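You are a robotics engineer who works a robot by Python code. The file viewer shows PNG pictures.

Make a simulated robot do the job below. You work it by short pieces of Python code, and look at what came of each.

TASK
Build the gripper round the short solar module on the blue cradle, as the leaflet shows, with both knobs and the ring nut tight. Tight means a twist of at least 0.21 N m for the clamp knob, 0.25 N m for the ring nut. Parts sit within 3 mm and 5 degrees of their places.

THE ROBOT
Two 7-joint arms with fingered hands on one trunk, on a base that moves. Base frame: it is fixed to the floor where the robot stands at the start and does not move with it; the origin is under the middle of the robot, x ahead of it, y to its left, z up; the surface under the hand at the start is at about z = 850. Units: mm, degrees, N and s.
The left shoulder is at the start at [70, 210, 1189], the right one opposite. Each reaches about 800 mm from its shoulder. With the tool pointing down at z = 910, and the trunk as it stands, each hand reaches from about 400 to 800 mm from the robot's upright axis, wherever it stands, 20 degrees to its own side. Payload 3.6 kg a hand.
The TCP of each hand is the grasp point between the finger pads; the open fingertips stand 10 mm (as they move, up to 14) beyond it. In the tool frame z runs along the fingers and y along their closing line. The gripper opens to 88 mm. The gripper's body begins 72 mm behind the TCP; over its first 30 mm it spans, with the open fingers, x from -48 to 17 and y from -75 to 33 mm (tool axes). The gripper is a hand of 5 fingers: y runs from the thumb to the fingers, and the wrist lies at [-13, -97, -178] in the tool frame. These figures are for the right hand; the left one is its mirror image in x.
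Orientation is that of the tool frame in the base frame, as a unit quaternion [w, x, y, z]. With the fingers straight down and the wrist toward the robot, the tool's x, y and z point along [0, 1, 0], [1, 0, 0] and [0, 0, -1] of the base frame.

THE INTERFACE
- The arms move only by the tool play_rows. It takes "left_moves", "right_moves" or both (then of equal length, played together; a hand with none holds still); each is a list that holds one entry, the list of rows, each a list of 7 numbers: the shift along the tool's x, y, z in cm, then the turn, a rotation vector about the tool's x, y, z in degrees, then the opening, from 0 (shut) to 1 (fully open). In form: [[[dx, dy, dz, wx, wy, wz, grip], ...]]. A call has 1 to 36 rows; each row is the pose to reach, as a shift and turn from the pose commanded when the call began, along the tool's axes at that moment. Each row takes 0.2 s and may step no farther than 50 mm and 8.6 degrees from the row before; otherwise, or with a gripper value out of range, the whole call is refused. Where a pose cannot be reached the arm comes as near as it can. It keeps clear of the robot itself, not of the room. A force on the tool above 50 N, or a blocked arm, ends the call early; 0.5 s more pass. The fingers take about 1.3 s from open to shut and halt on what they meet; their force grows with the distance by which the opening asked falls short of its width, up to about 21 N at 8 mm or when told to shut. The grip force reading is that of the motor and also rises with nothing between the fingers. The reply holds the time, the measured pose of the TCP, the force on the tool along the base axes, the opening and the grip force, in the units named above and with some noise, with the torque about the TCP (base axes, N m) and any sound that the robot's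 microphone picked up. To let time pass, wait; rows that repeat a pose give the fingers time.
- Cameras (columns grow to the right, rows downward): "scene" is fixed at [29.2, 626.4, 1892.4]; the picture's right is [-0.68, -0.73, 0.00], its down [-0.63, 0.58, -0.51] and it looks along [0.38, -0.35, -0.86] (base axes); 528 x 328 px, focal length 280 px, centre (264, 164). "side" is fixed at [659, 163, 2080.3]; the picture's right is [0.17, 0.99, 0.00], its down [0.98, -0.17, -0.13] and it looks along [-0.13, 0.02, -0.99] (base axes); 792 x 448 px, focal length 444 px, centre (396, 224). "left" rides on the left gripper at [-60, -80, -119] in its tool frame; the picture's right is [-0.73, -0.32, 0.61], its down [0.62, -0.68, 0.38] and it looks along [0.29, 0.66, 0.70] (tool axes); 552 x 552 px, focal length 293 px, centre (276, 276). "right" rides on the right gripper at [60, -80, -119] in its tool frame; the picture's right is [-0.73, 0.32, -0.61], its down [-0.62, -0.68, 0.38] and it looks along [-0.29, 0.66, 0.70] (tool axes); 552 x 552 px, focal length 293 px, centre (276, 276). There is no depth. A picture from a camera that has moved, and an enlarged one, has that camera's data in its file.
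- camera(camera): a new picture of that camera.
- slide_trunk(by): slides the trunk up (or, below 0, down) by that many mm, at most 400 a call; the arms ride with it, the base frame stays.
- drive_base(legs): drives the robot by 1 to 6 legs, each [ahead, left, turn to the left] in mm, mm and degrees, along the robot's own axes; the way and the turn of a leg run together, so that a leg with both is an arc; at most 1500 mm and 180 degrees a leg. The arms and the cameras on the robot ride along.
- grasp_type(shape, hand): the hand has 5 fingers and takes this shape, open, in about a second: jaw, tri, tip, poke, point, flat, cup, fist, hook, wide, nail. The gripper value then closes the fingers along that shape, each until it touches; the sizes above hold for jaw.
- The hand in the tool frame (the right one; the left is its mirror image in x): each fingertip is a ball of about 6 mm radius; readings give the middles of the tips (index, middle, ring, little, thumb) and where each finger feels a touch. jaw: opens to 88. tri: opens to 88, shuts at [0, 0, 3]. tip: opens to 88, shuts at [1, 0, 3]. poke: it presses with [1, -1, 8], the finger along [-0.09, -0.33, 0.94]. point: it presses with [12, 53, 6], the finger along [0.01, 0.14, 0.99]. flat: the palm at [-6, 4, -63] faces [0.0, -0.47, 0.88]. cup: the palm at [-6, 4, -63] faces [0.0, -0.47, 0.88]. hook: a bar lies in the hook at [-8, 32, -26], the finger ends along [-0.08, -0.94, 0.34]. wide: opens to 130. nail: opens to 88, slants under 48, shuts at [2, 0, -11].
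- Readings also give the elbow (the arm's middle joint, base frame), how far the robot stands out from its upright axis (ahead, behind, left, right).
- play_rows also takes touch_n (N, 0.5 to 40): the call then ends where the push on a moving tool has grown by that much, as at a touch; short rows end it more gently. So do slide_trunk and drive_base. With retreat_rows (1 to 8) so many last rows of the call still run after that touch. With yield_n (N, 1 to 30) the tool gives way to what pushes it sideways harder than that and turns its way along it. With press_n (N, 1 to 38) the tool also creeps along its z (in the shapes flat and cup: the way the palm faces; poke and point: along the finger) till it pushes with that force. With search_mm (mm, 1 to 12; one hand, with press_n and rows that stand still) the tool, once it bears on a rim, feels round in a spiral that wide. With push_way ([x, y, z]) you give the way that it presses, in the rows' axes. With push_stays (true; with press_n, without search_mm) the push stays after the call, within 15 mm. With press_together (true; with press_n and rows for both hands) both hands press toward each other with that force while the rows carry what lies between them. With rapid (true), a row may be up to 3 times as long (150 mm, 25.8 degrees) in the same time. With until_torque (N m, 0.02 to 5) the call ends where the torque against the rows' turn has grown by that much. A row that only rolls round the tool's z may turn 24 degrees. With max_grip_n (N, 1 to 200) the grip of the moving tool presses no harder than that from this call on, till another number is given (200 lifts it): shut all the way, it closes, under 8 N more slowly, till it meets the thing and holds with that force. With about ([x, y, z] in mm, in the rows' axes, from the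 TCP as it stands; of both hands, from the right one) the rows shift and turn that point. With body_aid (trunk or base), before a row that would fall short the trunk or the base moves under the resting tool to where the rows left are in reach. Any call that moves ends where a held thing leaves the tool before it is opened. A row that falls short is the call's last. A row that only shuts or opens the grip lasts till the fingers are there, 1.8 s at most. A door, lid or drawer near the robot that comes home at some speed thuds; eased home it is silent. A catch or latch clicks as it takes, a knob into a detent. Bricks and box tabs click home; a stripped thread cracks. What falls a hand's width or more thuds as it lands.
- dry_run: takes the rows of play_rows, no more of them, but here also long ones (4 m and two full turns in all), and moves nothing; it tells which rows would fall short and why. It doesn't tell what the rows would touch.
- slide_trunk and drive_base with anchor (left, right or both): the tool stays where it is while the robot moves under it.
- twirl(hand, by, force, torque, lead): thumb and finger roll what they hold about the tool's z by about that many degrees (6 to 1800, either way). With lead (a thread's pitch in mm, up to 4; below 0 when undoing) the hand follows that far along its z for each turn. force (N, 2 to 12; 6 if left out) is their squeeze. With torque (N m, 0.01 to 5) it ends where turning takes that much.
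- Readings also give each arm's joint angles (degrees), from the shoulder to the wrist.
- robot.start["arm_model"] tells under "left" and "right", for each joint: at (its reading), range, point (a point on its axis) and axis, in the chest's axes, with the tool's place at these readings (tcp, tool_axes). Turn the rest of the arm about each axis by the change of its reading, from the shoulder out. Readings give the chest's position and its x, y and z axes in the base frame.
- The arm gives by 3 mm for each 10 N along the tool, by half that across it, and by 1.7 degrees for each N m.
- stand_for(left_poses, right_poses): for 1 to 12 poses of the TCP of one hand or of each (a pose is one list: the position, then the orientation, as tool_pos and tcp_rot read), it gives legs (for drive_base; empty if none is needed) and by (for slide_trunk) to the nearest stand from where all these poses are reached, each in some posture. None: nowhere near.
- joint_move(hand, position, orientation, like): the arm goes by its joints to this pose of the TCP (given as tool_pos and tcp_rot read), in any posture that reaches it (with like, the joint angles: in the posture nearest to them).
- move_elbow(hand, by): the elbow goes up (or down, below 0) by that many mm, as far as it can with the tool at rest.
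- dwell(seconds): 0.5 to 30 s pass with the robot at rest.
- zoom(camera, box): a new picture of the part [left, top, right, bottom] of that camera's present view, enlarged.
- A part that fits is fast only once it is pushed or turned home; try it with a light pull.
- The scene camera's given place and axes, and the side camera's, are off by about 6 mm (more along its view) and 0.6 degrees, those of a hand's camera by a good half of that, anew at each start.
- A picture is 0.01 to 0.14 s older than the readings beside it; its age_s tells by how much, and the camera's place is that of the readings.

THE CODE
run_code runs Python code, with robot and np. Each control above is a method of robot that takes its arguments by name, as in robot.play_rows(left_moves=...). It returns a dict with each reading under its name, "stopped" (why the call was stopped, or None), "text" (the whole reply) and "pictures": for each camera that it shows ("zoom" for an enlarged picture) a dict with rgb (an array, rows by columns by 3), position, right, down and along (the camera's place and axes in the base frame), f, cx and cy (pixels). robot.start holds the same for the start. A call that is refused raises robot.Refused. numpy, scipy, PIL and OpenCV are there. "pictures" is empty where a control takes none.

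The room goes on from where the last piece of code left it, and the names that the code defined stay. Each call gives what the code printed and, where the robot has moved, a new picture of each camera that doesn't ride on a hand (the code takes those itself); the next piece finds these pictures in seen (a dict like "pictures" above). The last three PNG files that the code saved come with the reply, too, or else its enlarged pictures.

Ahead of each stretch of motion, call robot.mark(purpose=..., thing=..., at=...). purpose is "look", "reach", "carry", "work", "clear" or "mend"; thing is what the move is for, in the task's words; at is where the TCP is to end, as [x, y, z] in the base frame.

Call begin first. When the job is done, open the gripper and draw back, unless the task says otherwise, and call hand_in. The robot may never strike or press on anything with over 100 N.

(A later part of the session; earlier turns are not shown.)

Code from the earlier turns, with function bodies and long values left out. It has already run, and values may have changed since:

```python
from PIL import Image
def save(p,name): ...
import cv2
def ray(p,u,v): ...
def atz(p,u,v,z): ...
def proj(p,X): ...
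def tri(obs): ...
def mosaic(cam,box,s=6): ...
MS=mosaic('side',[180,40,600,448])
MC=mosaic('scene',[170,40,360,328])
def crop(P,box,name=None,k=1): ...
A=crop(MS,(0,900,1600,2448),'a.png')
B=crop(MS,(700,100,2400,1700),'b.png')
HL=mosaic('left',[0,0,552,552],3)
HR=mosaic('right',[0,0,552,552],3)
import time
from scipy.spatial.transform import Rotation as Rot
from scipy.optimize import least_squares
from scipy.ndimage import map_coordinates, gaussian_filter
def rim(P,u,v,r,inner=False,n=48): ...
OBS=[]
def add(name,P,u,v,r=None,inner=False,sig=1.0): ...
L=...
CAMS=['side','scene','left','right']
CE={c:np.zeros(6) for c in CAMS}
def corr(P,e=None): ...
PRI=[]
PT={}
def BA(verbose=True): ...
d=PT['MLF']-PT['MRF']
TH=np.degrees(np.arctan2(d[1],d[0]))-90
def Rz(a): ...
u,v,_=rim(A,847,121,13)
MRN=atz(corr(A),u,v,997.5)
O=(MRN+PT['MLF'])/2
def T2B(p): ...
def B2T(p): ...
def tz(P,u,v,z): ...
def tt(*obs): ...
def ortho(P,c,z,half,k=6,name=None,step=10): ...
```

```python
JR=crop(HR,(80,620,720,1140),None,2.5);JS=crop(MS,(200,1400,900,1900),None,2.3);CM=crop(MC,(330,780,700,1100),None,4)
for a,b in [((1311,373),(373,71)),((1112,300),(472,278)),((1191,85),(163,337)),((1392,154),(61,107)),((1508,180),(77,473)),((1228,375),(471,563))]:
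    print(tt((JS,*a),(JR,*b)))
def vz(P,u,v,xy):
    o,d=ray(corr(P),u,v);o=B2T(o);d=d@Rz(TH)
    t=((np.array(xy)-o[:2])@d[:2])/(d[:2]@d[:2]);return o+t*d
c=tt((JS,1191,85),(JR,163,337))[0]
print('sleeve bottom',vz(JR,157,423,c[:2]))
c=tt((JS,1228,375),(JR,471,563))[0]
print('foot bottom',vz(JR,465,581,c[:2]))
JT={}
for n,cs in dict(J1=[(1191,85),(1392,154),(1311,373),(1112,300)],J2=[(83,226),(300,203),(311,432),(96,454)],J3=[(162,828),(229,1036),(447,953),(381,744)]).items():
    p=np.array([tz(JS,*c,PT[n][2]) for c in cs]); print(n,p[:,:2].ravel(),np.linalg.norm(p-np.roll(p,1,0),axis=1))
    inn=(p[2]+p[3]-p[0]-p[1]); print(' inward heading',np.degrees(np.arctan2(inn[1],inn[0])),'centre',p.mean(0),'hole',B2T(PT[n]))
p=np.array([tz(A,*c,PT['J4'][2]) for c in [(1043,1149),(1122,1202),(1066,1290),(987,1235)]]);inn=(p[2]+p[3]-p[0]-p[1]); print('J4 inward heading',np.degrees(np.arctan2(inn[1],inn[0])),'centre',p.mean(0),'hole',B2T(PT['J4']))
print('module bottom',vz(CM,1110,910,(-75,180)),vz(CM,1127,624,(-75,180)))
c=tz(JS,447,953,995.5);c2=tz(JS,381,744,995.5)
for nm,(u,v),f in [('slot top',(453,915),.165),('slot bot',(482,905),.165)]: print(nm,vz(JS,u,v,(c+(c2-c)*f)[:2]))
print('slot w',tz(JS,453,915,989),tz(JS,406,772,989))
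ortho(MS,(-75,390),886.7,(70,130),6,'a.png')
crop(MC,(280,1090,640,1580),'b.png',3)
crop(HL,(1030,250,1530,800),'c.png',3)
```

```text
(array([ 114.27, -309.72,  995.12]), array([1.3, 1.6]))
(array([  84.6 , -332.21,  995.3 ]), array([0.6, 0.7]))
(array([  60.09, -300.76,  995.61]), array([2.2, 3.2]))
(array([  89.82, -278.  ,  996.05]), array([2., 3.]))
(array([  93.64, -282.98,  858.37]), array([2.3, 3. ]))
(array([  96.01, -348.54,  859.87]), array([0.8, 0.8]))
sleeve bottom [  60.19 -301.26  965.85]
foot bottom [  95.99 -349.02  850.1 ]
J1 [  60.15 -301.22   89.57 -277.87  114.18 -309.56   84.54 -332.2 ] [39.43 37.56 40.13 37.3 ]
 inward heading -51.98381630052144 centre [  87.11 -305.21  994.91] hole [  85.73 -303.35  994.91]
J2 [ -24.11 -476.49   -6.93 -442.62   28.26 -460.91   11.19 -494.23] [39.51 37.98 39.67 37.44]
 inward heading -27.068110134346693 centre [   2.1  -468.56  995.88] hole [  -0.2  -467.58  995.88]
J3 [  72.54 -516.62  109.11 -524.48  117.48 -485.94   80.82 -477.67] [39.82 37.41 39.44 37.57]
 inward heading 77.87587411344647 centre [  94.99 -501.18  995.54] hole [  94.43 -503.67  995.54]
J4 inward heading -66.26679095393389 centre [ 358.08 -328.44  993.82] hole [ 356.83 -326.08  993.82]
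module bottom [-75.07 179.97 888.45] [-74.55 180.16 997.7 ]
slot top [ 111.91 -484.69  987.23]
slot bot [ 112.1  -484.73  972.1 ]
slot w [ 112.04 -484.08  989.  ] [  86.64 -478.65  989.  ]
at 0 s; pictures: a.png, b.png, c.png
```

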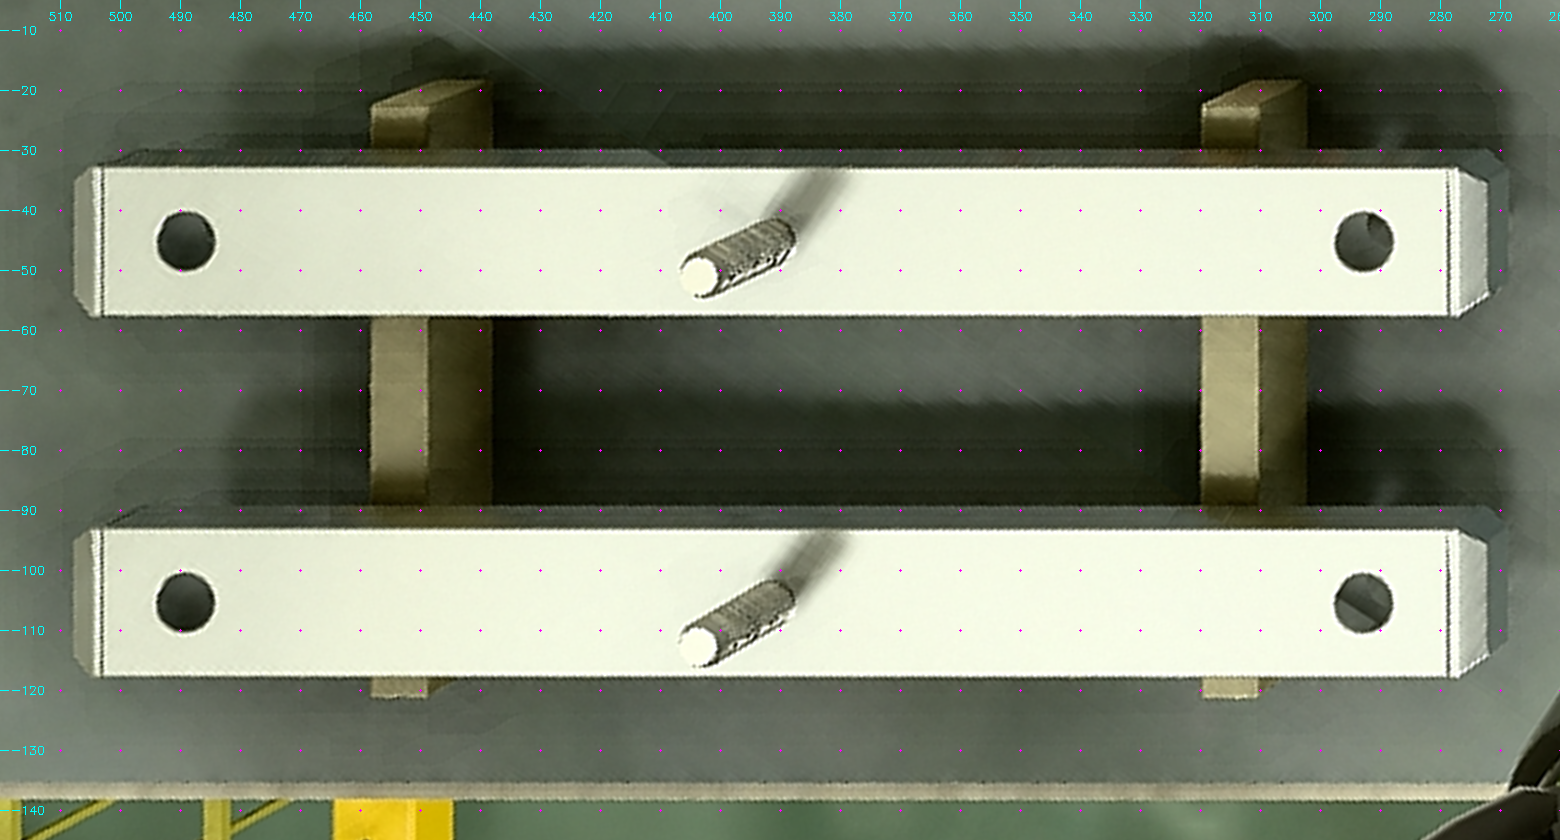

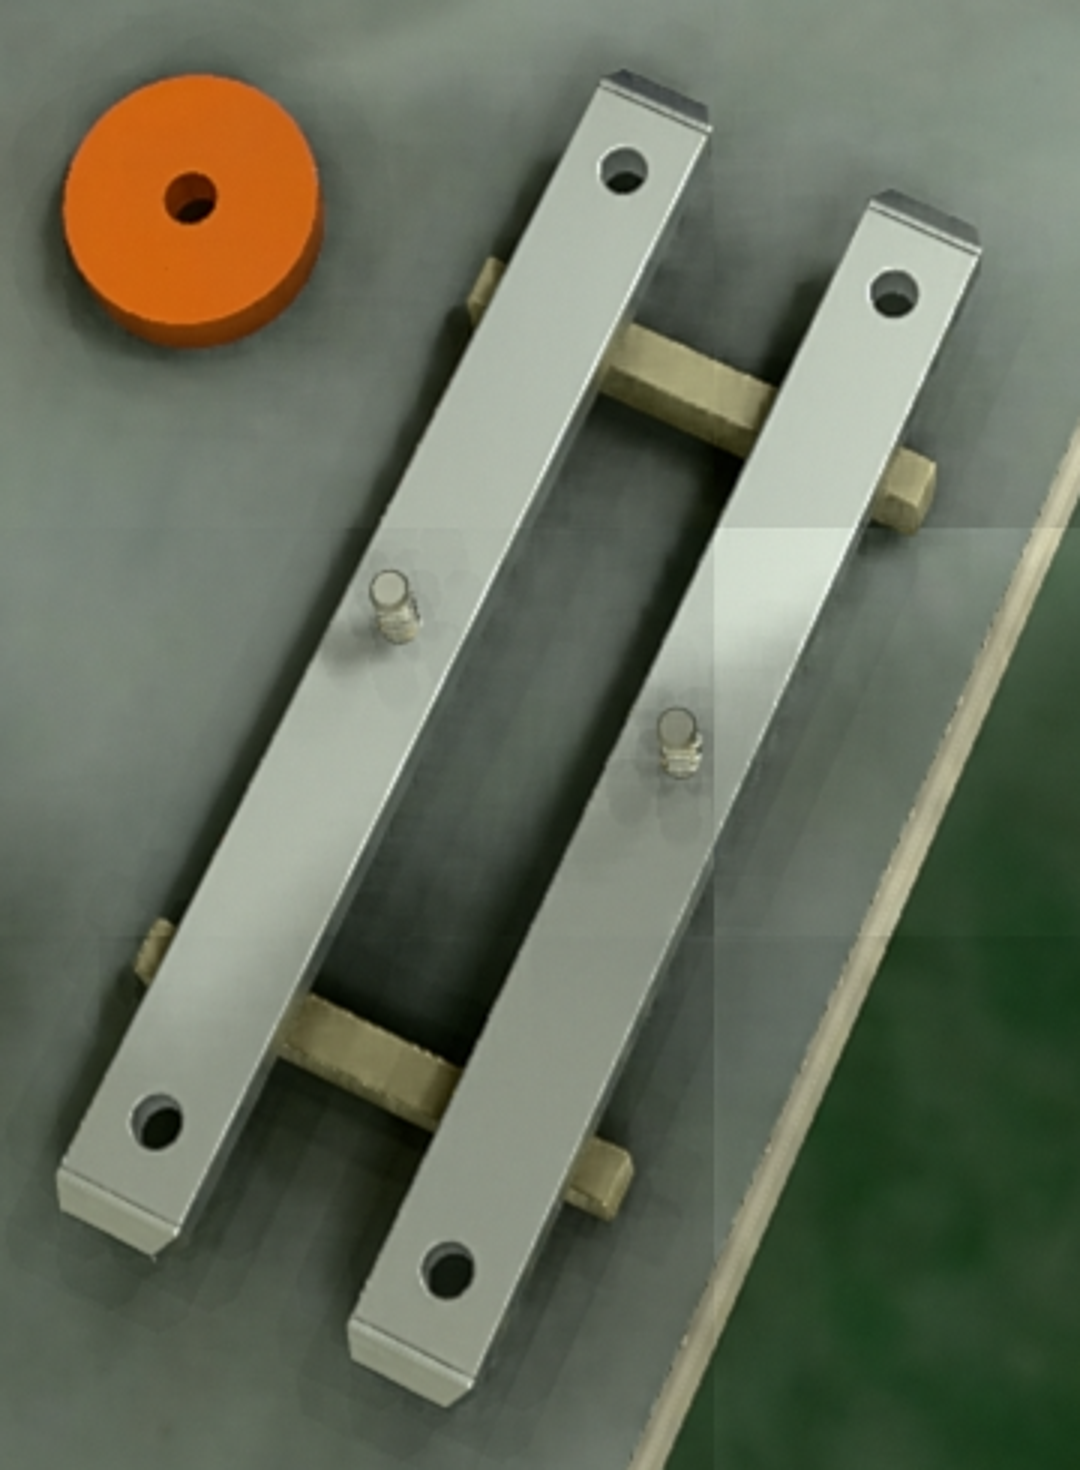

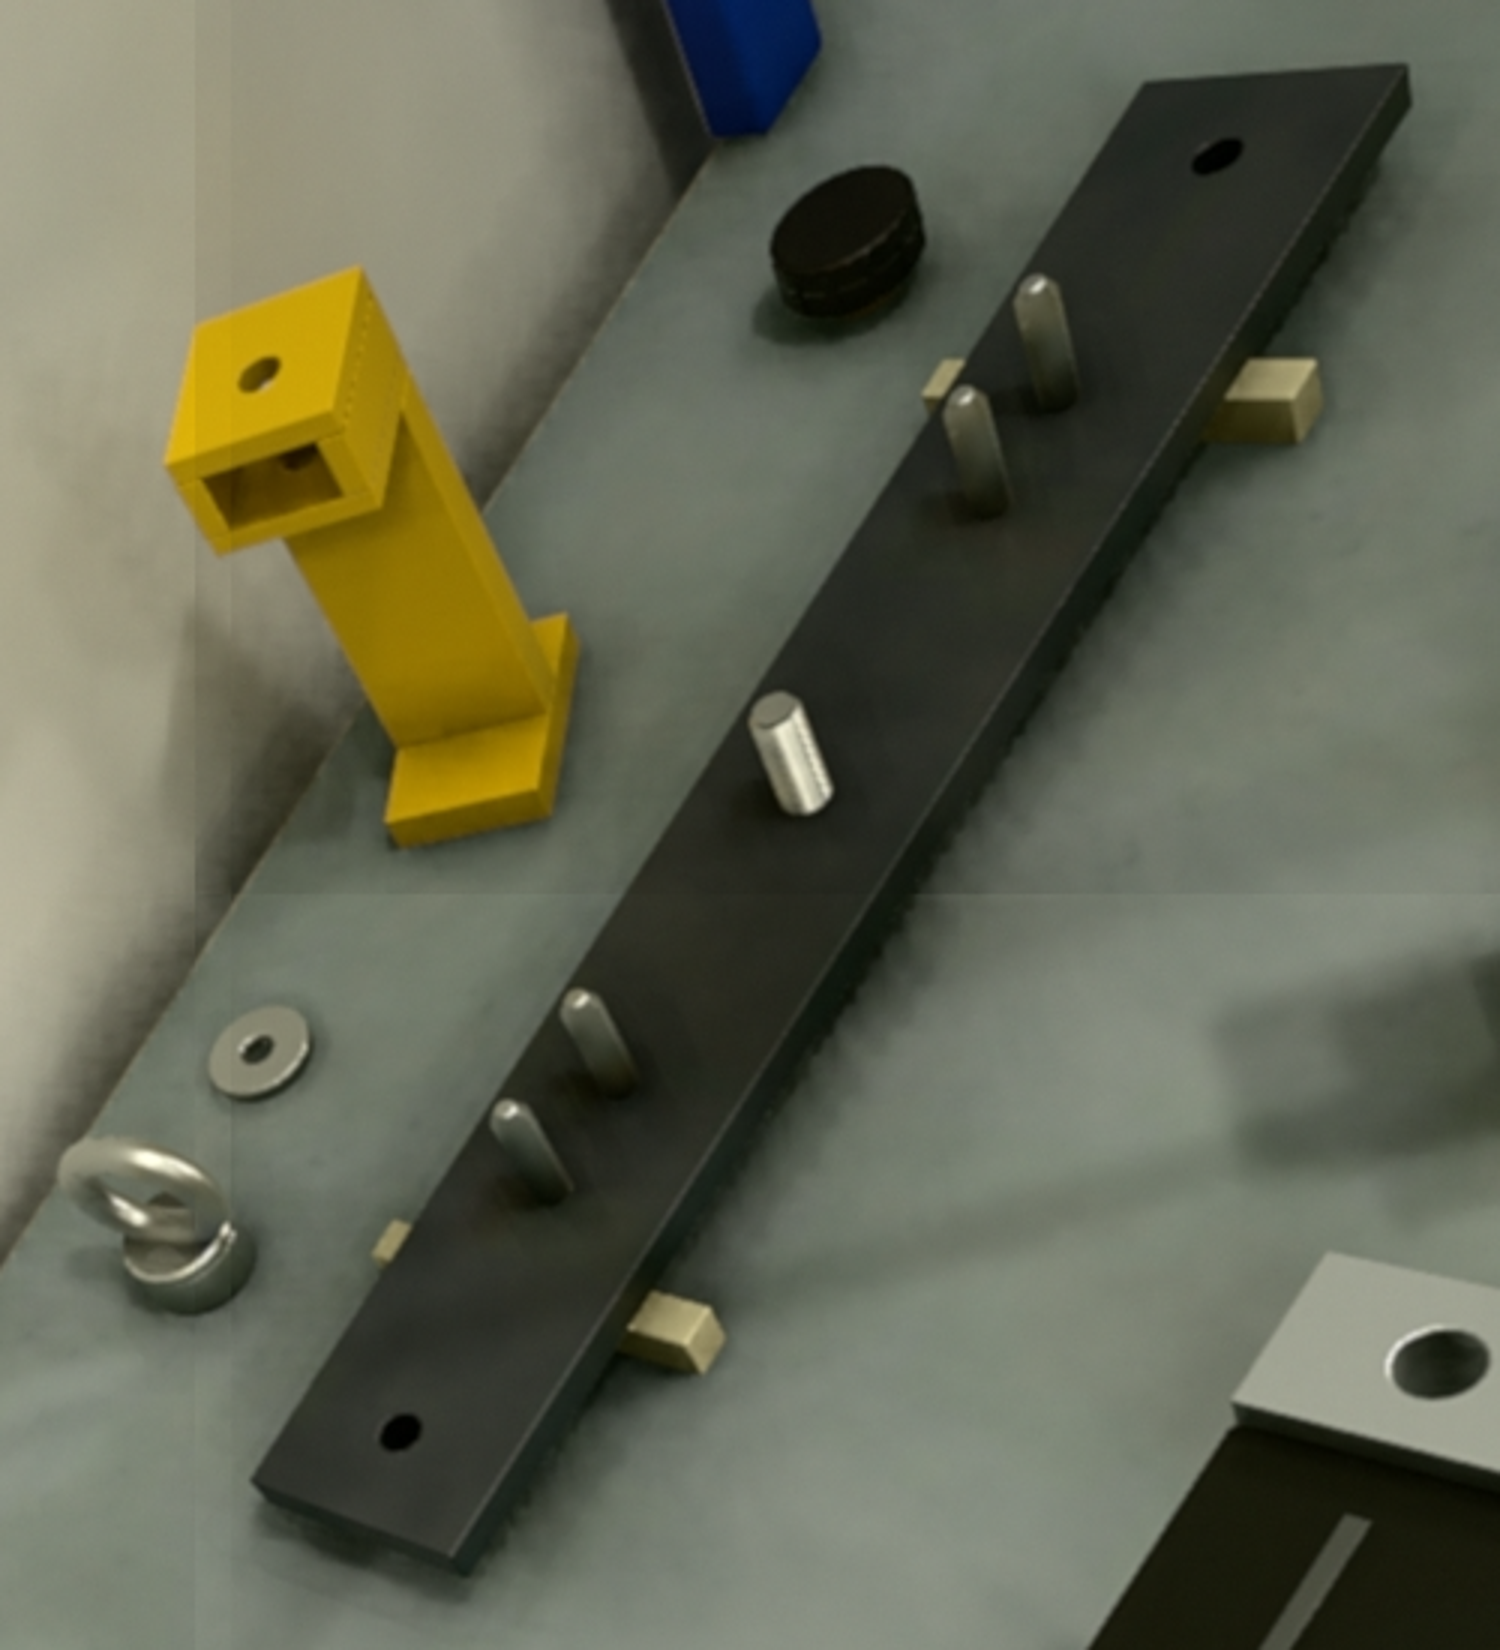

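```python
AM=robot.start['arm_model']
def rotm(a,t):
    K=np.array([[0,-a[2],a[1]],[a[2],0,-a[0]],[-a[1],a[0],0]]);return np.eye(3)+np.sin(t)*K+(1-np.cos(t))*K@K
ARM={}
for h in ('left','right'):
    m=AM[h];ax=np.array(m['axis']);ax/=np.linalg.norm(ax,axis=1)[:,None]
    ARM[h]=dict(at=np.array(m['at']),rg=np.array(m['range']),pt=np.array(m['point']),ax=ax,tcp=np.array(m['tcp']),R=np.array(m['tool_axes']).T)
def fk(h,q):
    m=ARM[h];R=np.eye(3);t=np.zeros(3);P=[];Ax=[]
    for i in range(7):
        P.append(R@m['pt'][i]+t);Ax.append(R@m['ax'][i])
        Ri=rotm(m['ax'][i],np.radians(q[i]-m['at'][i]))
        t=R@(m['pt'][i]-Ri@m['pt'][i])+t;R=R@Ri
    return R@m['tcp']+t,R@m['R'],np.array(P),np.array(Ax)
def ik(h,p,R,q0,it=80,marg=3):
    m=ARM[h];q=np.array(q0,float);lo=m['rg'][:,0]+marg;hi=m['rg'][:,1]-marg;mid=(lo+hi)/2;w=(hi-lo)/2
    for k in range(it):
        t,Rt,P,Ax=fk(h,q)
        e=np.concatenate([p-t,200*Rot.from_matrix(R@Rt.T).as_rotvec()])
        J=np.concatenate([np.cross(Ax,t-P).T,200*Ax.T])*np.pi/180
        en=np.linalg.norm(e)
        if en<0.3 and k>25: break
        if en>80: e=e*80/en
        free=np.ones(7)
        for _ in range(2):
            Jf=J*free;Jp=Jf.T@np.linalg.inv(Jf@Jf.T+0.05*np.eye(6))
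            dq=Jp@e+(np.eye(7)-Jp@Jf)@(-((q-mid)/w)**5*8*free)*(k<it-15)
            bad=((q+dq<lo)&(dq<0)&(q<=lo+.1))|((q+dq>hi)&(dq>0)&(q>=hi-.1))
            if not bad.any(): break
            free[bad]=0
        q=np.clip(q+np.clip(dq,-15,15),lo,hi)
    return q,en
def Rtool(psi):  # base-frame heading of the tool's y, fingers down
    return Rz(psi)@np.array([[0,1,0],[1,0,0],[0,0,-1.]])
def reachT(h,p,psi,st,q0=None):
    """st=(x,y,heading,chest z) in the table frame"""
    pc=(np.array(p,float)-[st[0],st[1],st[3]])@Rz(st[2]);R=Rtool(psi-st[2])
    seeds=[q0] if q0 is not None else [[40,50,-40,80,60,-50,20] if h=='right' else [40,50,40,80,-60,-50,-20],ARM[h]['at']]
    out=[ik(h,pc,R,s) for s in seeds]
    return min(out,key=lambda o:o[1])
for h in ARM:
    print(h,fk(h,np.zeros(7))[0],fk(h,np.zeros(7))[1].T.ravel()); print(fk(h,np.zeros(7))[2].ravel()); print(fk(h,np.zeros(7))[3].ravel())
```

```text
left [  39.21  197.52 -797.99] [-0.   1.  -0.   0.8 -0.  -0.6 -0.6 -0.  -0.8]
[  67.3   142.3     0.3    67.3   210.2     0.3    67.45  210.22  -91.74   97.04  210.18 -306.38   68.08  210.15 -399.62   68.48  210.13 -597.61   68.64
  210.12 -652.63]
[ 0. -1. -0.  1. -0.  0. -0.  0.  1.  0. -1.  0. -0.  0.  1.  0. -1.  0. -0.  0.  1.]
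right [  39.49 -197.64 -797.99] [-0.   1.   0.   0.8  0.  -0.6 -0.6  0.  -0.8]
[  67.3  -142.4     0.3    67.31 -210.4     0.29   67.49 -210.39  -91.66   97.13 -210.37 -306.33   68.21 -210.35 -399.51   68.7  -210.3  -597.59   68.8
 -210.3  -652.69]
[ 0. -1. -0. -1. -0. -0.  0.  0. -1.  0. -1. -0.  0.  0. -1.  0. -1. -0.  0.  0. -1.]
at 0 s; pictures: none, as the robot has not moved
```

```python
def psirange(h,x,y,dz):
    p=np.array([x,y,dz],float);ok=[]
    best=None
    for ps0 in (0,45,90,-45):
        for s in ([40,50,-40,80,60,-50,20],[20,30,0,90,0,-30,0],ARM[h]['at']):
            q,e=ik(h,p,Rtool(ps0),s,60)
            if e<1: best=(ps0,q);break
        if best: break
    if not best: return None
    r=[]
    for sg in (-1,1):
        ps,q=best
        while abs(ps)<240:
            q2,e=ik(h,p,Rtool(ps+sg*15),q,45)
            if e>1: break
            ps+=sg*15;q=q2
        r.append(ps)
    return r
t=time.time()
for dz in (-150,-270,-370):
    print('dz',dz,'y=',[200,50,-100,-250,-400])
    for x in (300,400,500,600,700,780):
        print(x,[psirange('right',x,y,dz) for y in (200,50,-100,-250,-400)])
print(time.time()-t)
```

```text
dz -150 y= [200, 50, -100, -250, -400]
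300 [[15, 165], [-60, 30], None, [75, 120], [15, 135]]
400 [[0, 150], [-60, 150], [-105, 150], [15, 120], [-105, 105]]
500 [[0, 105], [-45, 135], [-75, 120], [-60, 105], [-45, 75]]
600 [[15, 60], [-45, 105], [-60, 105], [-60, 90], [-75, 60]]
700 [None, [0, 30], [-45, 60], [-60, 45], [-60, 15]]
780 [None, None, None, None, None]
dz -270 y= [200, 50, -100, -250, -400]
300 [[30, 165], [-30, 225], [90, 240], [75, 195], [0, 240]]
400 [[15, 150], [-60, 180], [-60, 225], [-30, 165], [-30, 240]]
500 [[0, 105], [-60, 135], [-90, 150], [-75, 135], [-75, 90]]
600 [[30, 60], [-45, 105], [-75, 105], [-75, 90], [-90, 60]]
700 [None, [0, 30], [-45, 45], [-60, 45], [-60, 15]]
780 [None, None, None, None, None]
dz -370 y= [200, 50, -100, -250, -400]
300 [[30, 165], [0, 225], [-30, 0], [30, 240], [-45, 165]]
400 [[15, 135], [-45, 195], [-45, 240], [-30, 225], [-75, 150]]
500 [[0, 90], [-60, 135], [-90, 150], [-105, 135], [-120, 105]]
600 [None, [-45, 90], [-75, 90], [-90, 90], [-105, 60]]
700 [None, None, [-30, 30], [-45, 30], [-45, -15]]
780 [None, None, None, None, None]
31.303548574447632
at 0 s; pictures: none, as the robot has not moved
```

```python
for a,b in [((443,289),(834,1184)),((418,230),(811,1224)),((362,191),(812,1277))]:
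    X,r=tt((B,*a),(MC,*b));print(T2B(X),r)
M1=mosaic('scene',[200,0,528,328],4);save(M1,'a.png')
M2=mosaic('side',[0,0,600,330],3);save(M2,'b.png')
print(tt((A,1343,947),(HL,1088,662),(HR,88,350),(MC,306,428)))
print('knobR',tt((A,766,1310),(HL,1311,326),(HR,584,594),(MC,477,192)))
print('knobL',tt((B,1459,387),(MC,221,1388)))
for a,b,c in [((655,185),(876,508),None),((578,233),(893,470),None),((501,282),(910,433),(87,1272)),((423,330),(927,397),(214,1276))]:
    print('pin',tt(*([(A,*a),(MC,*b)]+([(HR,*c)] if c else []))))
```

```text
[121.68 217.26 731.12] [79.7 59.6]
[103.75 230.71 743.47] [125.1  94.5]
[ 74.69 226.77 718.72] [165.6 126. ]
(array([ 350.58, -184.94,  861.66]), array([2.2, 1.9, 1.7, 2.6]))
knobR (array([ 340.86, -478.31,  869.28]), array([2.1, 0.9, 1.8, 1.3]))
knobL (array([ 34.63, 478.95, 871.06]), array([0.9, 0.7]))
pin (array([ -98.83, -259.87,  906.44]), array([0.9, 0.6]))
pin (array([ -98.67, -299.45,  907.22]), array([0.7, 0.4]))
pin (array([ -99.33, -340.38,  906.06]), array([3.1, 1. , 4.2]))
pin (array([ -99.44, -379.83,  907.38]), array([3.1, 0.8, 3.3]))
at 0 s; pictures: a.png, b.png
```

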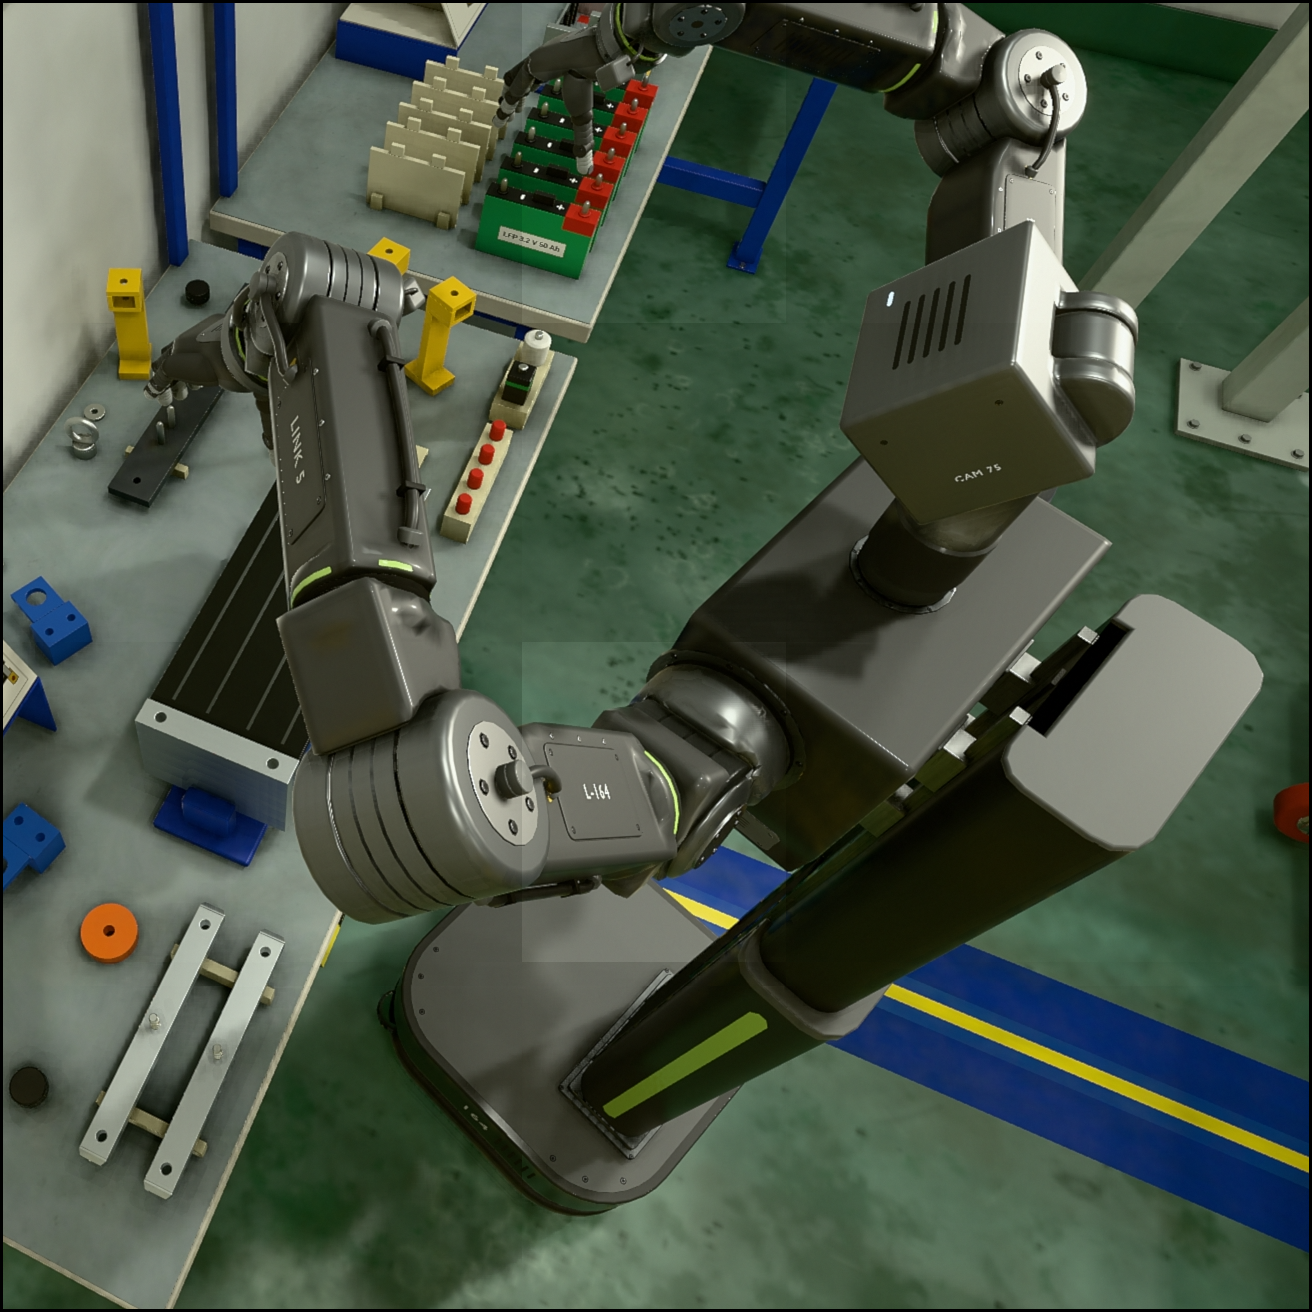

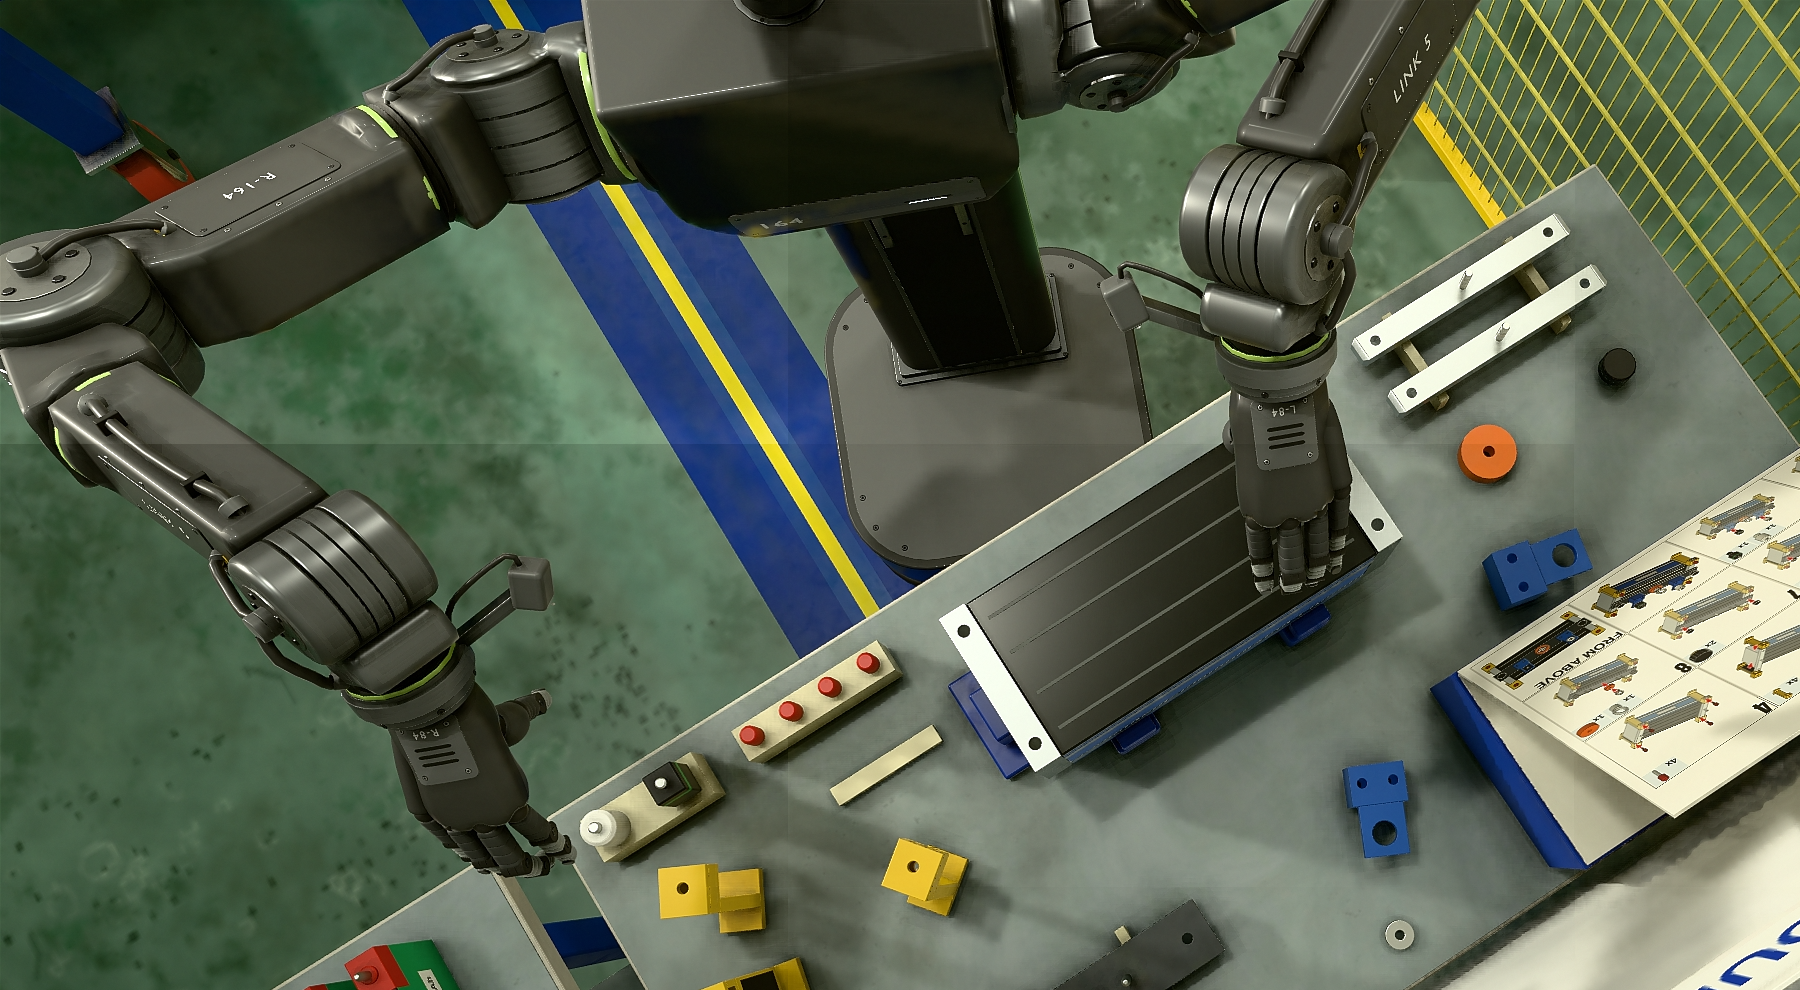

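```python
def marg(h,q):
    rg=ARM[h]['rg'];m=np.minimum(q-rg[:,0],rg[:,1]-q);return m.min(),m.argmin()+1
def best(h,p,psi,st):
    pc=(np.array(p,float)-[st[0],st[1],st[3]])@Rz(st[2]);R=Rtool(psi-st[2])
    out=[]
    for s in ([40,50,-40,80,60,-50,20],[60,30,-20,90,-30,-50,-60],[20,30,0,90,90,-50,-90],[100,50,-80,90,90,-70,40]):
        s=np.array(s,float)
        q,e=ik(h,pc,R,s,70,1)
        out.append((marg(h,q)[0] if e<1 else -e,q))
    m,q=max(out,key=lambda o:o[0]);return m,q
poses=[('barA','left',(-105,391,882),0),('barB','left',(-45,391,882),0),('barL','left',(0,168,1030),-90),('barR','left',(0,-168,1030),-90),
('J1','right',(86,-303,985),38),('J2','right',(0,-468,985),63),('J2f','right',(0,-468,985),-117),('J3','right',(94,-504,985),-12),('J4','right',(357,-326,985),24),
('NL','right',(-145,168,1010),90),('NR','right',(-145,-168,1010),90),('FL','right',(145,168,1010),90),('FR','right',(145,-168,1010),90),('FRf','right',(145,-168,1010),-90),('FRf2','right',(98,-168,1010),-90)]
for st in [(-450,0,0,1189),(-450,0,0,1300),(-400,0,0,1300),(-350,0,0,1300),(-400,0,15,1300),(-400,50,-23,1330)]:
    print(st,' '.join(f"{n}:{best(h,p,ps,st)[0]:.0f}" for n,h,p,ps in poses))
for n,h,p,ps in poses: print(n,best(h,p,ps,(-380,0,0,1300))[1].round(0))
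```

```text
(-450, 0, 0, 1189) barA:12 barB:21 barL:13 barR:24 J1:28 J2:7 J2f:1 J3:29 J4:-90 NL:29 NR:3 FL:-7 FR:5 FRf:-14 FRf2:-6
(-450, 0, 0, 1300) barA:26 barB:34 barL:21 barR:27 J1:42 J2:19 J2f:2 J3:44 J4:-192 NL:30 NR:8 FL:-31 FR:10 FRf:1 FRf2:1
(-400, 0, 0, 1300) barA:21 barB:27 barL:25 barR:30 J1:39 J2:24 J2f:1 J3:46 J4:-45 NL:27 NR:-7 FL:15 FR:15 FRf:1 FRf2:2
(-350, 0, 0, 1300) barA:17 barB:22 barL:16 barR:30 J1:28 J2:27 J2f:8 J3:42 J4:23 NL:21 NR:-36 FL:23 FR:19 FRf:2 FRf2:3
(-400, 0, 15, 1300) barA:25 barB:34 barL:20 barR:10 J1:31 J2:22 J2f:12 J3:42 J4:-1 NL:17 NR:-31 FL:28 FR:21 FRf:-2 FRf2:-6
(-400, 50, -23, 1330) barA:20 barB:24 barL:12 barR:33 J1:34 J2:5 J2f:1 J3:43 J4:-193 NL:18 NR:21 FL:-57 FR:-1 FRf:1 FRf2:1
barA [-41.  17.  32. 125.  43. -58. -17.]
barB [ -7.  91. -48. 119.  -4. -29.  94.]
barL [ 67.  68. -82. 122. 101. -55. -45.]
barR [ 77.   7. -93.  97.  76. -50.   1.]
J1 [ 28.  73. -43. 110.  76. -45. -10.]
J2 [  5.  92. -33.  89. 136. -54. -90.]
J2f [ 45. -22.  63. 106. -79. -80.  47.]
J3 [ 65.  87. -90.  96.  62. -34.  38.]
J4 [ 66.  29. -57.  21.  79. -50. -32.]
NL [  75.    3. -102.  119.   50.  -55.   36.]
NR [  5.  77. -33. 143.  88. -54. -42.]
FL [ 73.  -4. -84.  54.  95. -56. -40.]
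FR [ 70.  46. -79.  83. 109. -64. -63.]
FRf [ 108.    9. -141.   85.   99.  -80.  155.]
FRf2 [ 112.   11. -142.   98.   99.  -78.  164.]
at 0 s; pictures: none, as the robot has not moved
```

```python
Z0={h:fk(h,np.zeros(7)) for h in ARM}
def Ry(a): return Rot.from_euler('y',a,degrees=True).as_matrix()
def Rx(a): return Rot.from_euler('x',a,degrees=True).as_matrix()
PH=np.radians(np.arange(0,360,5.))
def aik(h,p,R):
    s=1 if h=='left' else -1
    t0,R0,P0,_=Z0[h];S=P0[1];E=P0[3]-S;W0=P0[5]-S;E=E*[1,0,1];W0=W0*[1,0,1]
    W=p+R@R0.T@(P0[5]-t0)-S;d=np.linalg.norm(W)
    q4s=np.arange(10,160,0.25);F=W0-E;c,sn=np.cos(np.radians(q4s)),np.sin(np.radians(q4s))
    Wl=np.stack([E[0]+c*F[0]-sn*F[2],0*c,E[2]+sn*F[0]+c*F[2]],1);ds=np.linalg.norm(Wl,axis=1)
    if d>ds.max(): return None,ds.max()-d
    i=np.argmin(abs(ds-d));q4=q4s[i]
    Ra=Rot.align_vectors([W/d],[Wl[i]/ds[i]])[0]
    Ru=(Rot.from_rotvec(np.outer(PH,W/d))*Ra)
    e=Ru.as_euler('YXZ',degrees=True)
    Rw=Rot.from_matrix(np.einsum('nji,jk->nik',Ru.as_matrix()@Ry(-q4),R@R0.T)).as_euler('ZYZ',degrees=True)
    out=[]
    for sh in (e,np.stack([e[:,0]+180,180-e[:,1],e[:,2]+180],1)):
        for w in (Rw,np.stack([Rw[:,0]+180,-Rw[:,1],Rw[:,2]+180],1)):
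            q=np.stack([-sh[:,0],s*sh[:,1],s*sh[:,2],np.full(len(e),q4),s*w[:,0],-w[:,1],s*w[:,2]],1)
            out.append((q+180)%360-180)
    Q=np.concatenate(out);el=np.tile(Ru.apply(E)+S,(4,1))
    rg=ARM[h]['rg'];m=np.minimum(Q-rg[:,0],rg[:,1]-Q).min(1)
    return (Q,el),m
import warnings;warnings.filterwarnings('ignore')
def best(h,p,psi,st,neg6=True,R=None):
    pc=(np.array(p,float)-[st[0],st[1],st[3]])@Rz(st[2]);R=Rtool(psi-st[2]) if R is None else Rz(-st[2])@R
    r,m=aik(h,pc,R)
    if r is None: return m,np.zeros(7)
    Q,el=r
    if neg6: m=np.where(Q[:,5]<0,m,-99)
    i=m.argmax();return m[i],Q[i]
for st in [(-450,0,0,1189),(-450,0,0,1300),(-450,0,0,1400),(-400,0,0,1300),(-400,0,0,1400),(-350,0,0,1300),(-350,0,0,1400),(-400,0,15,1400),(-400,-100,0,1400),(-400,-100,0,1300),(-350,-100,0,1300),(-350,100,0,1400)]:
    print(st,' '.join(f"{n}:{best(h,p,ps,st)[0]:.0f}" for n,h,p,ps in poses))
for n,h,p,ps in poses: print(n,best(h,p,ps,(-380,0,0,1400))[1].round(0))
for st in [(-450,-150,0,1300),(-450,-230,0,1300),(-400,-150,0,1300),(-400,-230,0,1300),(-400,-100,-15,1300),(-400,-200,15,1300)]:
    print(st,'J1 by left',best('left',(86,-303,985),38,st),'FR',best('left',(145,-168,1010),-90,st)[0],'FL',best('left',(145,168,1010),-90,st)[0])
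```

```text
(-450, 0, 0, 1189) barA:12 barB:20 barL:25 barR:28 J1:37 J2:18 J2f:7 J3:33 J4:-77 NL:29 NR:3 FL:-9 FR:15 FRf:-3 FRf2:-1
(-450, 0, 0, 1300) barA:26 barB:34 barL:34 barR:27 J1:46 J2:23 J2f:9 J3:45 J4:-90 NL:29 NR:8 FL:-19 FR:20 FRf:2 FRf2:1
(-450, 0, 0, 1400) barA:44 barB:53 barL:39 barR:25 J1:53 J2:25 J2f:13 J3:56 J4:-117 NL:30 NR:20 FL:-44 FR:21 FRf:4 FRf2:4
(-400, 0, 0, 1300) barA:20 barB:27 barL:27 barR:30 J1:39 J2:25 J2f:10 J3:45 J4:-43 NL:27 NR:-1 FL:15 FR:28 FRf:2 FRf2:3
(-400, 0, 0, 1400) barA:40 barB:46 barL:36 barR:28 J1:51 J2:28 J2f:13 J3:57 J4:-71 NL:29 NR:12 FL:-3 FR:30 FRf:4 FRf2:4
(-350, 0, 0, 1300) barA:17 barB:22 barL:16 barR:30 J1:28 J2:27 J2f:10 J3:42 J4:22 NL:21 NR:-9 FL:23 FR:31 FRf:3 FRf2:3
(-350, 0, 0, 1400) barA:36 barB:40 barL:26 barR:30 J1:40 J2:31 J2f:12 J3:54 J4:-27 NL:26 NR:5 FL:18 FR:37 FRf:4 FRf2:-1
(-400, 0, 15, 1400) barA:44 barB:52 barL:38 barR:9 J1:43 J2:19 J2f:23 J3:54 J4:-32 NL:28 NR:6 FL:37 FR:36 FRf:4 FRf2:-0
(-400, -100, 0, 1400) barA:36 barB:62 barL:36 barR:43 J1:44 J2:41 J2f:1 J3:46 J4:-54 NL:12 NR:12 FL:-56 FR:36 FRf:1 FRf2:4
(-400, -100, 0, 1300) barA:37 barB:43 barL:25 barR:36 J1:32 J2:36 J2f:0 J3:37 J4:-25 NL:10 NR:-1 FL:-31 FR:34 FRf:-0 FRf2:3
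(-350, -100, 0, 1300) barA:27 barB:38 barL:23 barR:26 J1:21 J2:31 J2f:-3 J3:27 J4:42 NL:8 NR:-10 FL:-3 FR:37 FRf:3 FRf2:4
(-350, 100, 0, 1400) barA:27 barB:31 barL:25 barR:11 J1:54 J2:14 J2f:23 J3:63 J4:-60 NL:16 NR:13 FL:37 FR:28 FRf:6 FRf2:5
barA [-26.  75. -38. 106. -29. -26. 104.]
barB [-22.  65. -27. 100.   4. -23.  64.]
barL [ 51.  62. -80. 112.  94. -48. -53.]
barR [ 59.   6. -90.  88.  65. -50. -10.]
J1 [ 57.  69. -93.  98.  78. -21.  -9.]
J2 [ 18.  79. -51.  76. 132. -51. -97.]
J2f [  88.  -11.  135.   94. -140.  -22.   80.]
J3 [ 49.  77. -86.  84.  50. -22.  49.]
J4 [0. 0. 0. 0. 0. 0. 0.]
NL [  56.    5. -104.  109.   38.  -52.   24.]
NR [  78.   71. -132.  135.   63.  -23.  -26.]
FL [ 66. -11. -92.  35. 105. -48. -57.]
FR [  74.   40. -105.   72.  128.  -48.  -81.]
FRf [  94.    6. -143.   74.   94.  -74.  157.]
FRf2 [  95.   10. -140.   88.   88.  -77.  167.]
(-450, -150, 0, 1300) J1 by left (np.float64(-4.344500872967515), array([  80.63,  -27.13, -111.61,   40.75,   62.43,  -85.34,  113.33])) FR 27.518633105481484 FL 3.998563173512366
(-450, -230, 0, 1300) J1 by left (np.float64(6.352966077764066), array([  96.83,  -15.15, -128.9 ,   68.5 ,   79.22,  -74.65,  127.05])) FR 25.964282234210316 FL -20.202052277242615
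(-400, -150, 0, 1300) J1 by left (np.float64(-3.2160694621206005), array([  90.73,  -26.22, -122.39,   59.  ,   76.82,  -83.58,  128.08])) FR 36.65118572646821 FL 14.195235717659472
(-400, -230, 0, 1300) J1 by left (np.float64(6.761196472366237), array([ 102.25,  -16.24, -130.98,   81.25,   81.79,  -74.16,  137.89])) FR 34.23392734446571 FL 3.3545447954216883
(-400, -100, -15, 1300) J1 by left (np.float64(1.8593029048453786), array([  98.96,  -21.14, -134.88,   63.5 ,   93.5 ,  -77.46,  135.9 ])) FR 40.25021517844257 FL 22.23940623765661
(-400, -200, 15, 1300) J1 by left (np.float64(-8.309924049873558), array([  79.13,  -31.31, -109.04,   54.75,   55.8 ,  -88.85,  115.97])) FR 23.083679144603792 FL -8.810882796135843
at 0 s; pictures: none, as the robot has not moved
```

```python
def both(h,p,psi,st,lean=0):
    pc=(np.array(p,float)-[st[0],st[1],st[3]])@Rz(st[2]);R=Rtool(psi-st[2])@Ry(lean)
    r,m=aik(h,pc,R)
    if r is None: return str(m)
    Q,el=r;s=''
    for sg in (-1,1):
        mm=np.where(Q[:,5]*sg>0,m,-99);i=mm.argmax();s+=f' | {mm[i]:.0f} {Q[i].round(0)} el{el[i].round(0)}'
    return s
for st in [(-350,0,0,1300),(-350,0,0,1400),(-350,100,0,1300),(-350,50,-20,1350)]:
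    print(st)
    for lean in (0,20):
        print(' J4',lean,both('right',(357,-326,985),24,st,lean))
        print(' FRf',lean,both('right',(145,-168,1010),-90,st,lean))
        print(' FRf2',lean,both('right',(98,-168,1010),-90,st,lean))
    print(' J2f',both('right',(0,-468,985),-117,st))
    print(' J1f',both('right',(86,-303,985),-142,st))
```

```text
(-350, 0, 0, 1300)
 J4 0  | 22 [ 76.   4.  90.  24. -49. -59. -66.] el[ 362. -263.  -73.] | 22 [ 76.   4.  90.  24. 131.  59. 114.] el[ 362. -263.  -73.]
 FRf 0  | 3 [ 111.   10. -142.   94.  100.  -78.  160.] el[ 360. -245.   89.] | 3 [ 111.   10. -142.   94.  -80.   78.  -20.] el[ 360. -245.   89.]
 FRf2 0  | 3 [ 114.   11. -143.  105.   99.  -77.  169.] el[ 355. -252.  103.] | 4 [ 114.   11. -143.  105.  -81.   77.  -11.] el[ 355. -252.  103.]
 J4 20 -39.22025570770393
 FRf 20  | 1 [ 112.   11. -143.  107.   80.  -76. -171.] el[ 358. -252.   94.] | 4 [ 112.   11. -143.  107. -100.   76.    9.] el[ 358. -252.   94.]
 FRf2 20  | 3 [ 114.   11. -143.  117.   79.  -78. -162.] el[ 355. -254.  101.] | 3 [ 114.   11. -143.  117. -101.   78.   18.] el[ 355. -254.  101.]
 J2f  | 10 [ 107.  -11.  137.  112. -148.  -17.   74.] el[ 365. -171.   71.] | 15 [-49. 132.   0. 112. -95.  65. -15.] el[ 242. -439.  111.]
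 J1f  | -2 [ 108.  -25.  147.   92. -159.  -57.  125.] el[346. -96.  67.] | -0 [ 109.   32. -147.   92.  -66.   81.    3.] el[ 331. -357.   63.]
(-350, 0, 0, 1400)
 J4 0 -26.647294673554256
 FRf 0  | 4 [  94.   10. -140.   83.   89.  -77.  163.] el[ 374. -243.   -1.] | 4 [  94.   10. -140.   83.  -91.   77.  -17.] el[ 374. -243.   -1.]
 FRf2 0  | -1 [  93.   14. -137.   95.   83.  -81.  173.] el[ 370. -266.   -3.] | 4 [  96.   11. -141.   95.  -93.   77.   -7.] el[ 372. -253.    9.]
 J4 20 -70.11559964346179
 FRf 20  | 3 [  94.   11. -141.   96.   68.  -77. -169.] el[ 373. -252.   -3.] | 4 [  94.   11. -141.   96. -112.   77.   11.] el[ 373. -252.   -3.]
 FRf2 20  | 2 [  96.    9. -145.  106.   69.  -77. -158.] el[ 374. -242.   11.] | 2 [  96.    9. -145.  106. -111.   77.   22.] el[ 374. -242.   11.]
 J2f  | 12 [  88.  -11.  135.  100. -129.  -17.   68.] el[ 371. -170.  -29.] | 12 [  88.  -11.  135.  100.   51.   17. -112.] el[ 371. -170.  -29.]
 J1f  | 1 [  92.  -22.  145.   79. -156.  -53.  130.] el[ 359. -114.  -13.] | 3 [  92.   28. -144.   79.  -71.   76.    3.] el[ 347. -340.  -15.]
(-350, 100, 0, 1300)
 J4 0 -31.26441465096184
 FRf 0  | 1 [ 113.   25. -146.   99.   89.  -77.  155.] el[ 338. -327.   89.] | 1 [ 113.   25. -146.   99.  -91.   77.  -25.] el[ 338. -327.   89.]
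 FRf2 0  | 0 [ 114.   31. -144.  111.   84.  -81.  163.] el[ 325. -354.   88.] | 0 [ 114.   31. -144.  111.  -96.   81.  -17.] el[ 325. -354.   88.]
 J4 20 -80.31067749181057
 FRf 20  | -5 [ 115.   28. -149.  113.   68.  -74. -177.] el[ 330. -341.   93.] | 3 [ 112.   31. -144.  113. -114.   78.    2.] el[ 327. -356.   79.]
 FRf2 20  | -0 [ 114.   33. -147.  123.   63.  -81. -171.] el[ 320. -365.   85.] | -0 [ 114.   33. -147.  123. -117.   81.    9.] el[ 320. -365.   85.]
 J2f  | 22 [  97.   -1.  123.   98. -126.  -25.   48.] el[ 374. -231.   23.] | 22 [  97.   -1.  123.   98.   54.   25. -132.] el[ 374. -231.   23.]
 J1f  | 8 [ 103.  -15.  136.   87. -156.  -55.  112.] el[ 366. -151.   45.] | 8 [103. -15. 136.  87.  24.  55. -68.] el[ 366. -151.   45.]
(-350, 50, -20, 1350)
 J4 0 -90.28637055104093
 FRf 0  | 5 [  98.  -10. -140.   68.   96.  -76.  145.] el[ 366. -137.   21.] | 5 [  98.  -10. -140.   68.  -84.   76.  -35.] el[ 366. -137.   21.]
 FRf2 0  | 6 [ 103.   -7. -141.   84.   95.  -74.  155.] el[ 367. -153.   46.] | 6 [ 103.   -7. -141.   84.  -85.   74.  -25.] el[ 367. -153.   46.]
 J4 20 -134.45686877616868
 FRf 20  | -0 [  95.    0. -131.   86.   67.  -80.  172.] el[ 375. -189.    6.] | 8 [  99.   -4. -138.   86. -107.   73.   -5.] el[ 371. -167.   29.]
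 FRf2 20  | -1 [ 109.  -11. -148.   98.   79.  -64. -173.] el[ 357. -135.   72.] | 6 [ 102.   -2. -139.   98. -109.   75.    4.] el[ 371. -178.   42.]
 J2f  | 5 [  97.   38. -139.   85.   77.  -76.  149.] el[ 321. -385.    9.] | 5 [  97.   38. -139.   85. -103.   76.  -31.] el[ 321. -385.    9.]
 J1f  | -1 [  94.    3. -148.   58.  120.  -82.  164.] el[ 375. -208.   -2.] | -1 [  94.    3. -148.   58.  -60.   82.  -16.] el[ 375. -208.   -2.]
at 0 s; pictures: none, as the robot has not moved
```

```python
P2=[('J1l','left',(86,-303,985),38),('J1l_up','left',(86,-303,1030),20),('FRl','left',(150,-168,1010),-90),('FRl2','left',(98,-168,1010),-90),('barR','left',(0,-168,1030),-90),('J2','right',(0,-468,985),63),('NR','right',(-145,-168,1010),90),('J3','right',(94,-504,985),-12)]
for st in [(-450,-250,0,1300),(-450,-300,0,1300),(-450,-350,0,1300),(-450,-300,0,1400),(-450,-350,0,1400),(-450,-300,-15,1350),(-450,-300,15,1350),(-480,-300,-23,1350),(-480,-200,-23,1350),(-480,-5,-23,1350),(-450,-400,0,1350)]:
    print(st,' '.join(f"{n}:{best(h,p,ps,st)[0]:.0f}" for n,h,p,ps in P2), best(*P2[0][1:],st)[1].round(0))
```

```text
(-450, -250, 0, 1300) J1l:9 J1l_up:16 FRl:24 FRl2:32 barR:37 J2:34 NR:21 J3:25 [ 101.  -14. -134.   73.   83.  -70.  129.]
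(-450, -300, 0, 1300) J1l:12 J1l_up:15 FRl:21 FRl2:29 barR:35 J2:31 NR:28 J3:22 [ 103.   -6. -135.   83.   78.  -69.  132.]
(-450, -350, 0, 1300) J1l:11 J1l_up:16 FRl:18 FRl2:27 barR:33 J2:30 NR:27 J3:21 [ 104.    2. -136.   91.   73.  -68.  134.]
(-450, -300, 0, 1400) J1l:13 J1l_up:16 FRl:22 FRl2:31 barR:41 J2:43 NR:36 J3:27 [  85.   -7. -134.   70.   66.  -68.  133.]
(-450, -350, 0, 1400) J1l:13 J1l_up:15 FRl:18 FRl2:29 barR:38 J2:42 NR:28 J3:23 [  87.    1. -134.   78.   60.  -68.  135.]
(-450, -300, -15, 1350) J1l:8 J1l_up:11 FRl:30 FRl2:37 barR:30 J2:45 NR:22 J3:29 [  97.   14. -136.   94.   66.  -73.  144.]
(-450, -300, 15, 1350) J1l:4 J1l_up:11 FRl:-23 FRl2:22 barR:35 J2:26 NR:21 J3:21 [  79.  -19. -117.   58.   57.  -76.  114.]
(-480, -300, -23, 1350) J1l:9 J1l_up:10 FRl:27 FRl2:35 barR:32 J2:41 NR:12 J3:30 [  98.   24. -138.   96.   64.  -72.  144.]
(-480, -200, -23, 1350) J1l:9 J1l_up:12 FRl:33 FRl2:40 barR:31 J2:38 NR:29 J3:39 [  95.    7. -137.   78.   77.  -72.  140.]
(-480, -5, -23, 1350) J1l:-43 J1l_up:-2 FRl:35 FRl2:42 barR:43 J2:-4 NR:36 J3:23 [0. 0. 0. 0. 0. 0. 0.]
(-450, -400, 0, 1350) J1l:12 J1l_up:15 FRl:15 FRl2:24 barR:31 J2:36 NR:19 J3:20 [  95.   11. -134.   92.   59.  -69.  134.]
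at 0 s; pictures: none, as the robot has not moved
```

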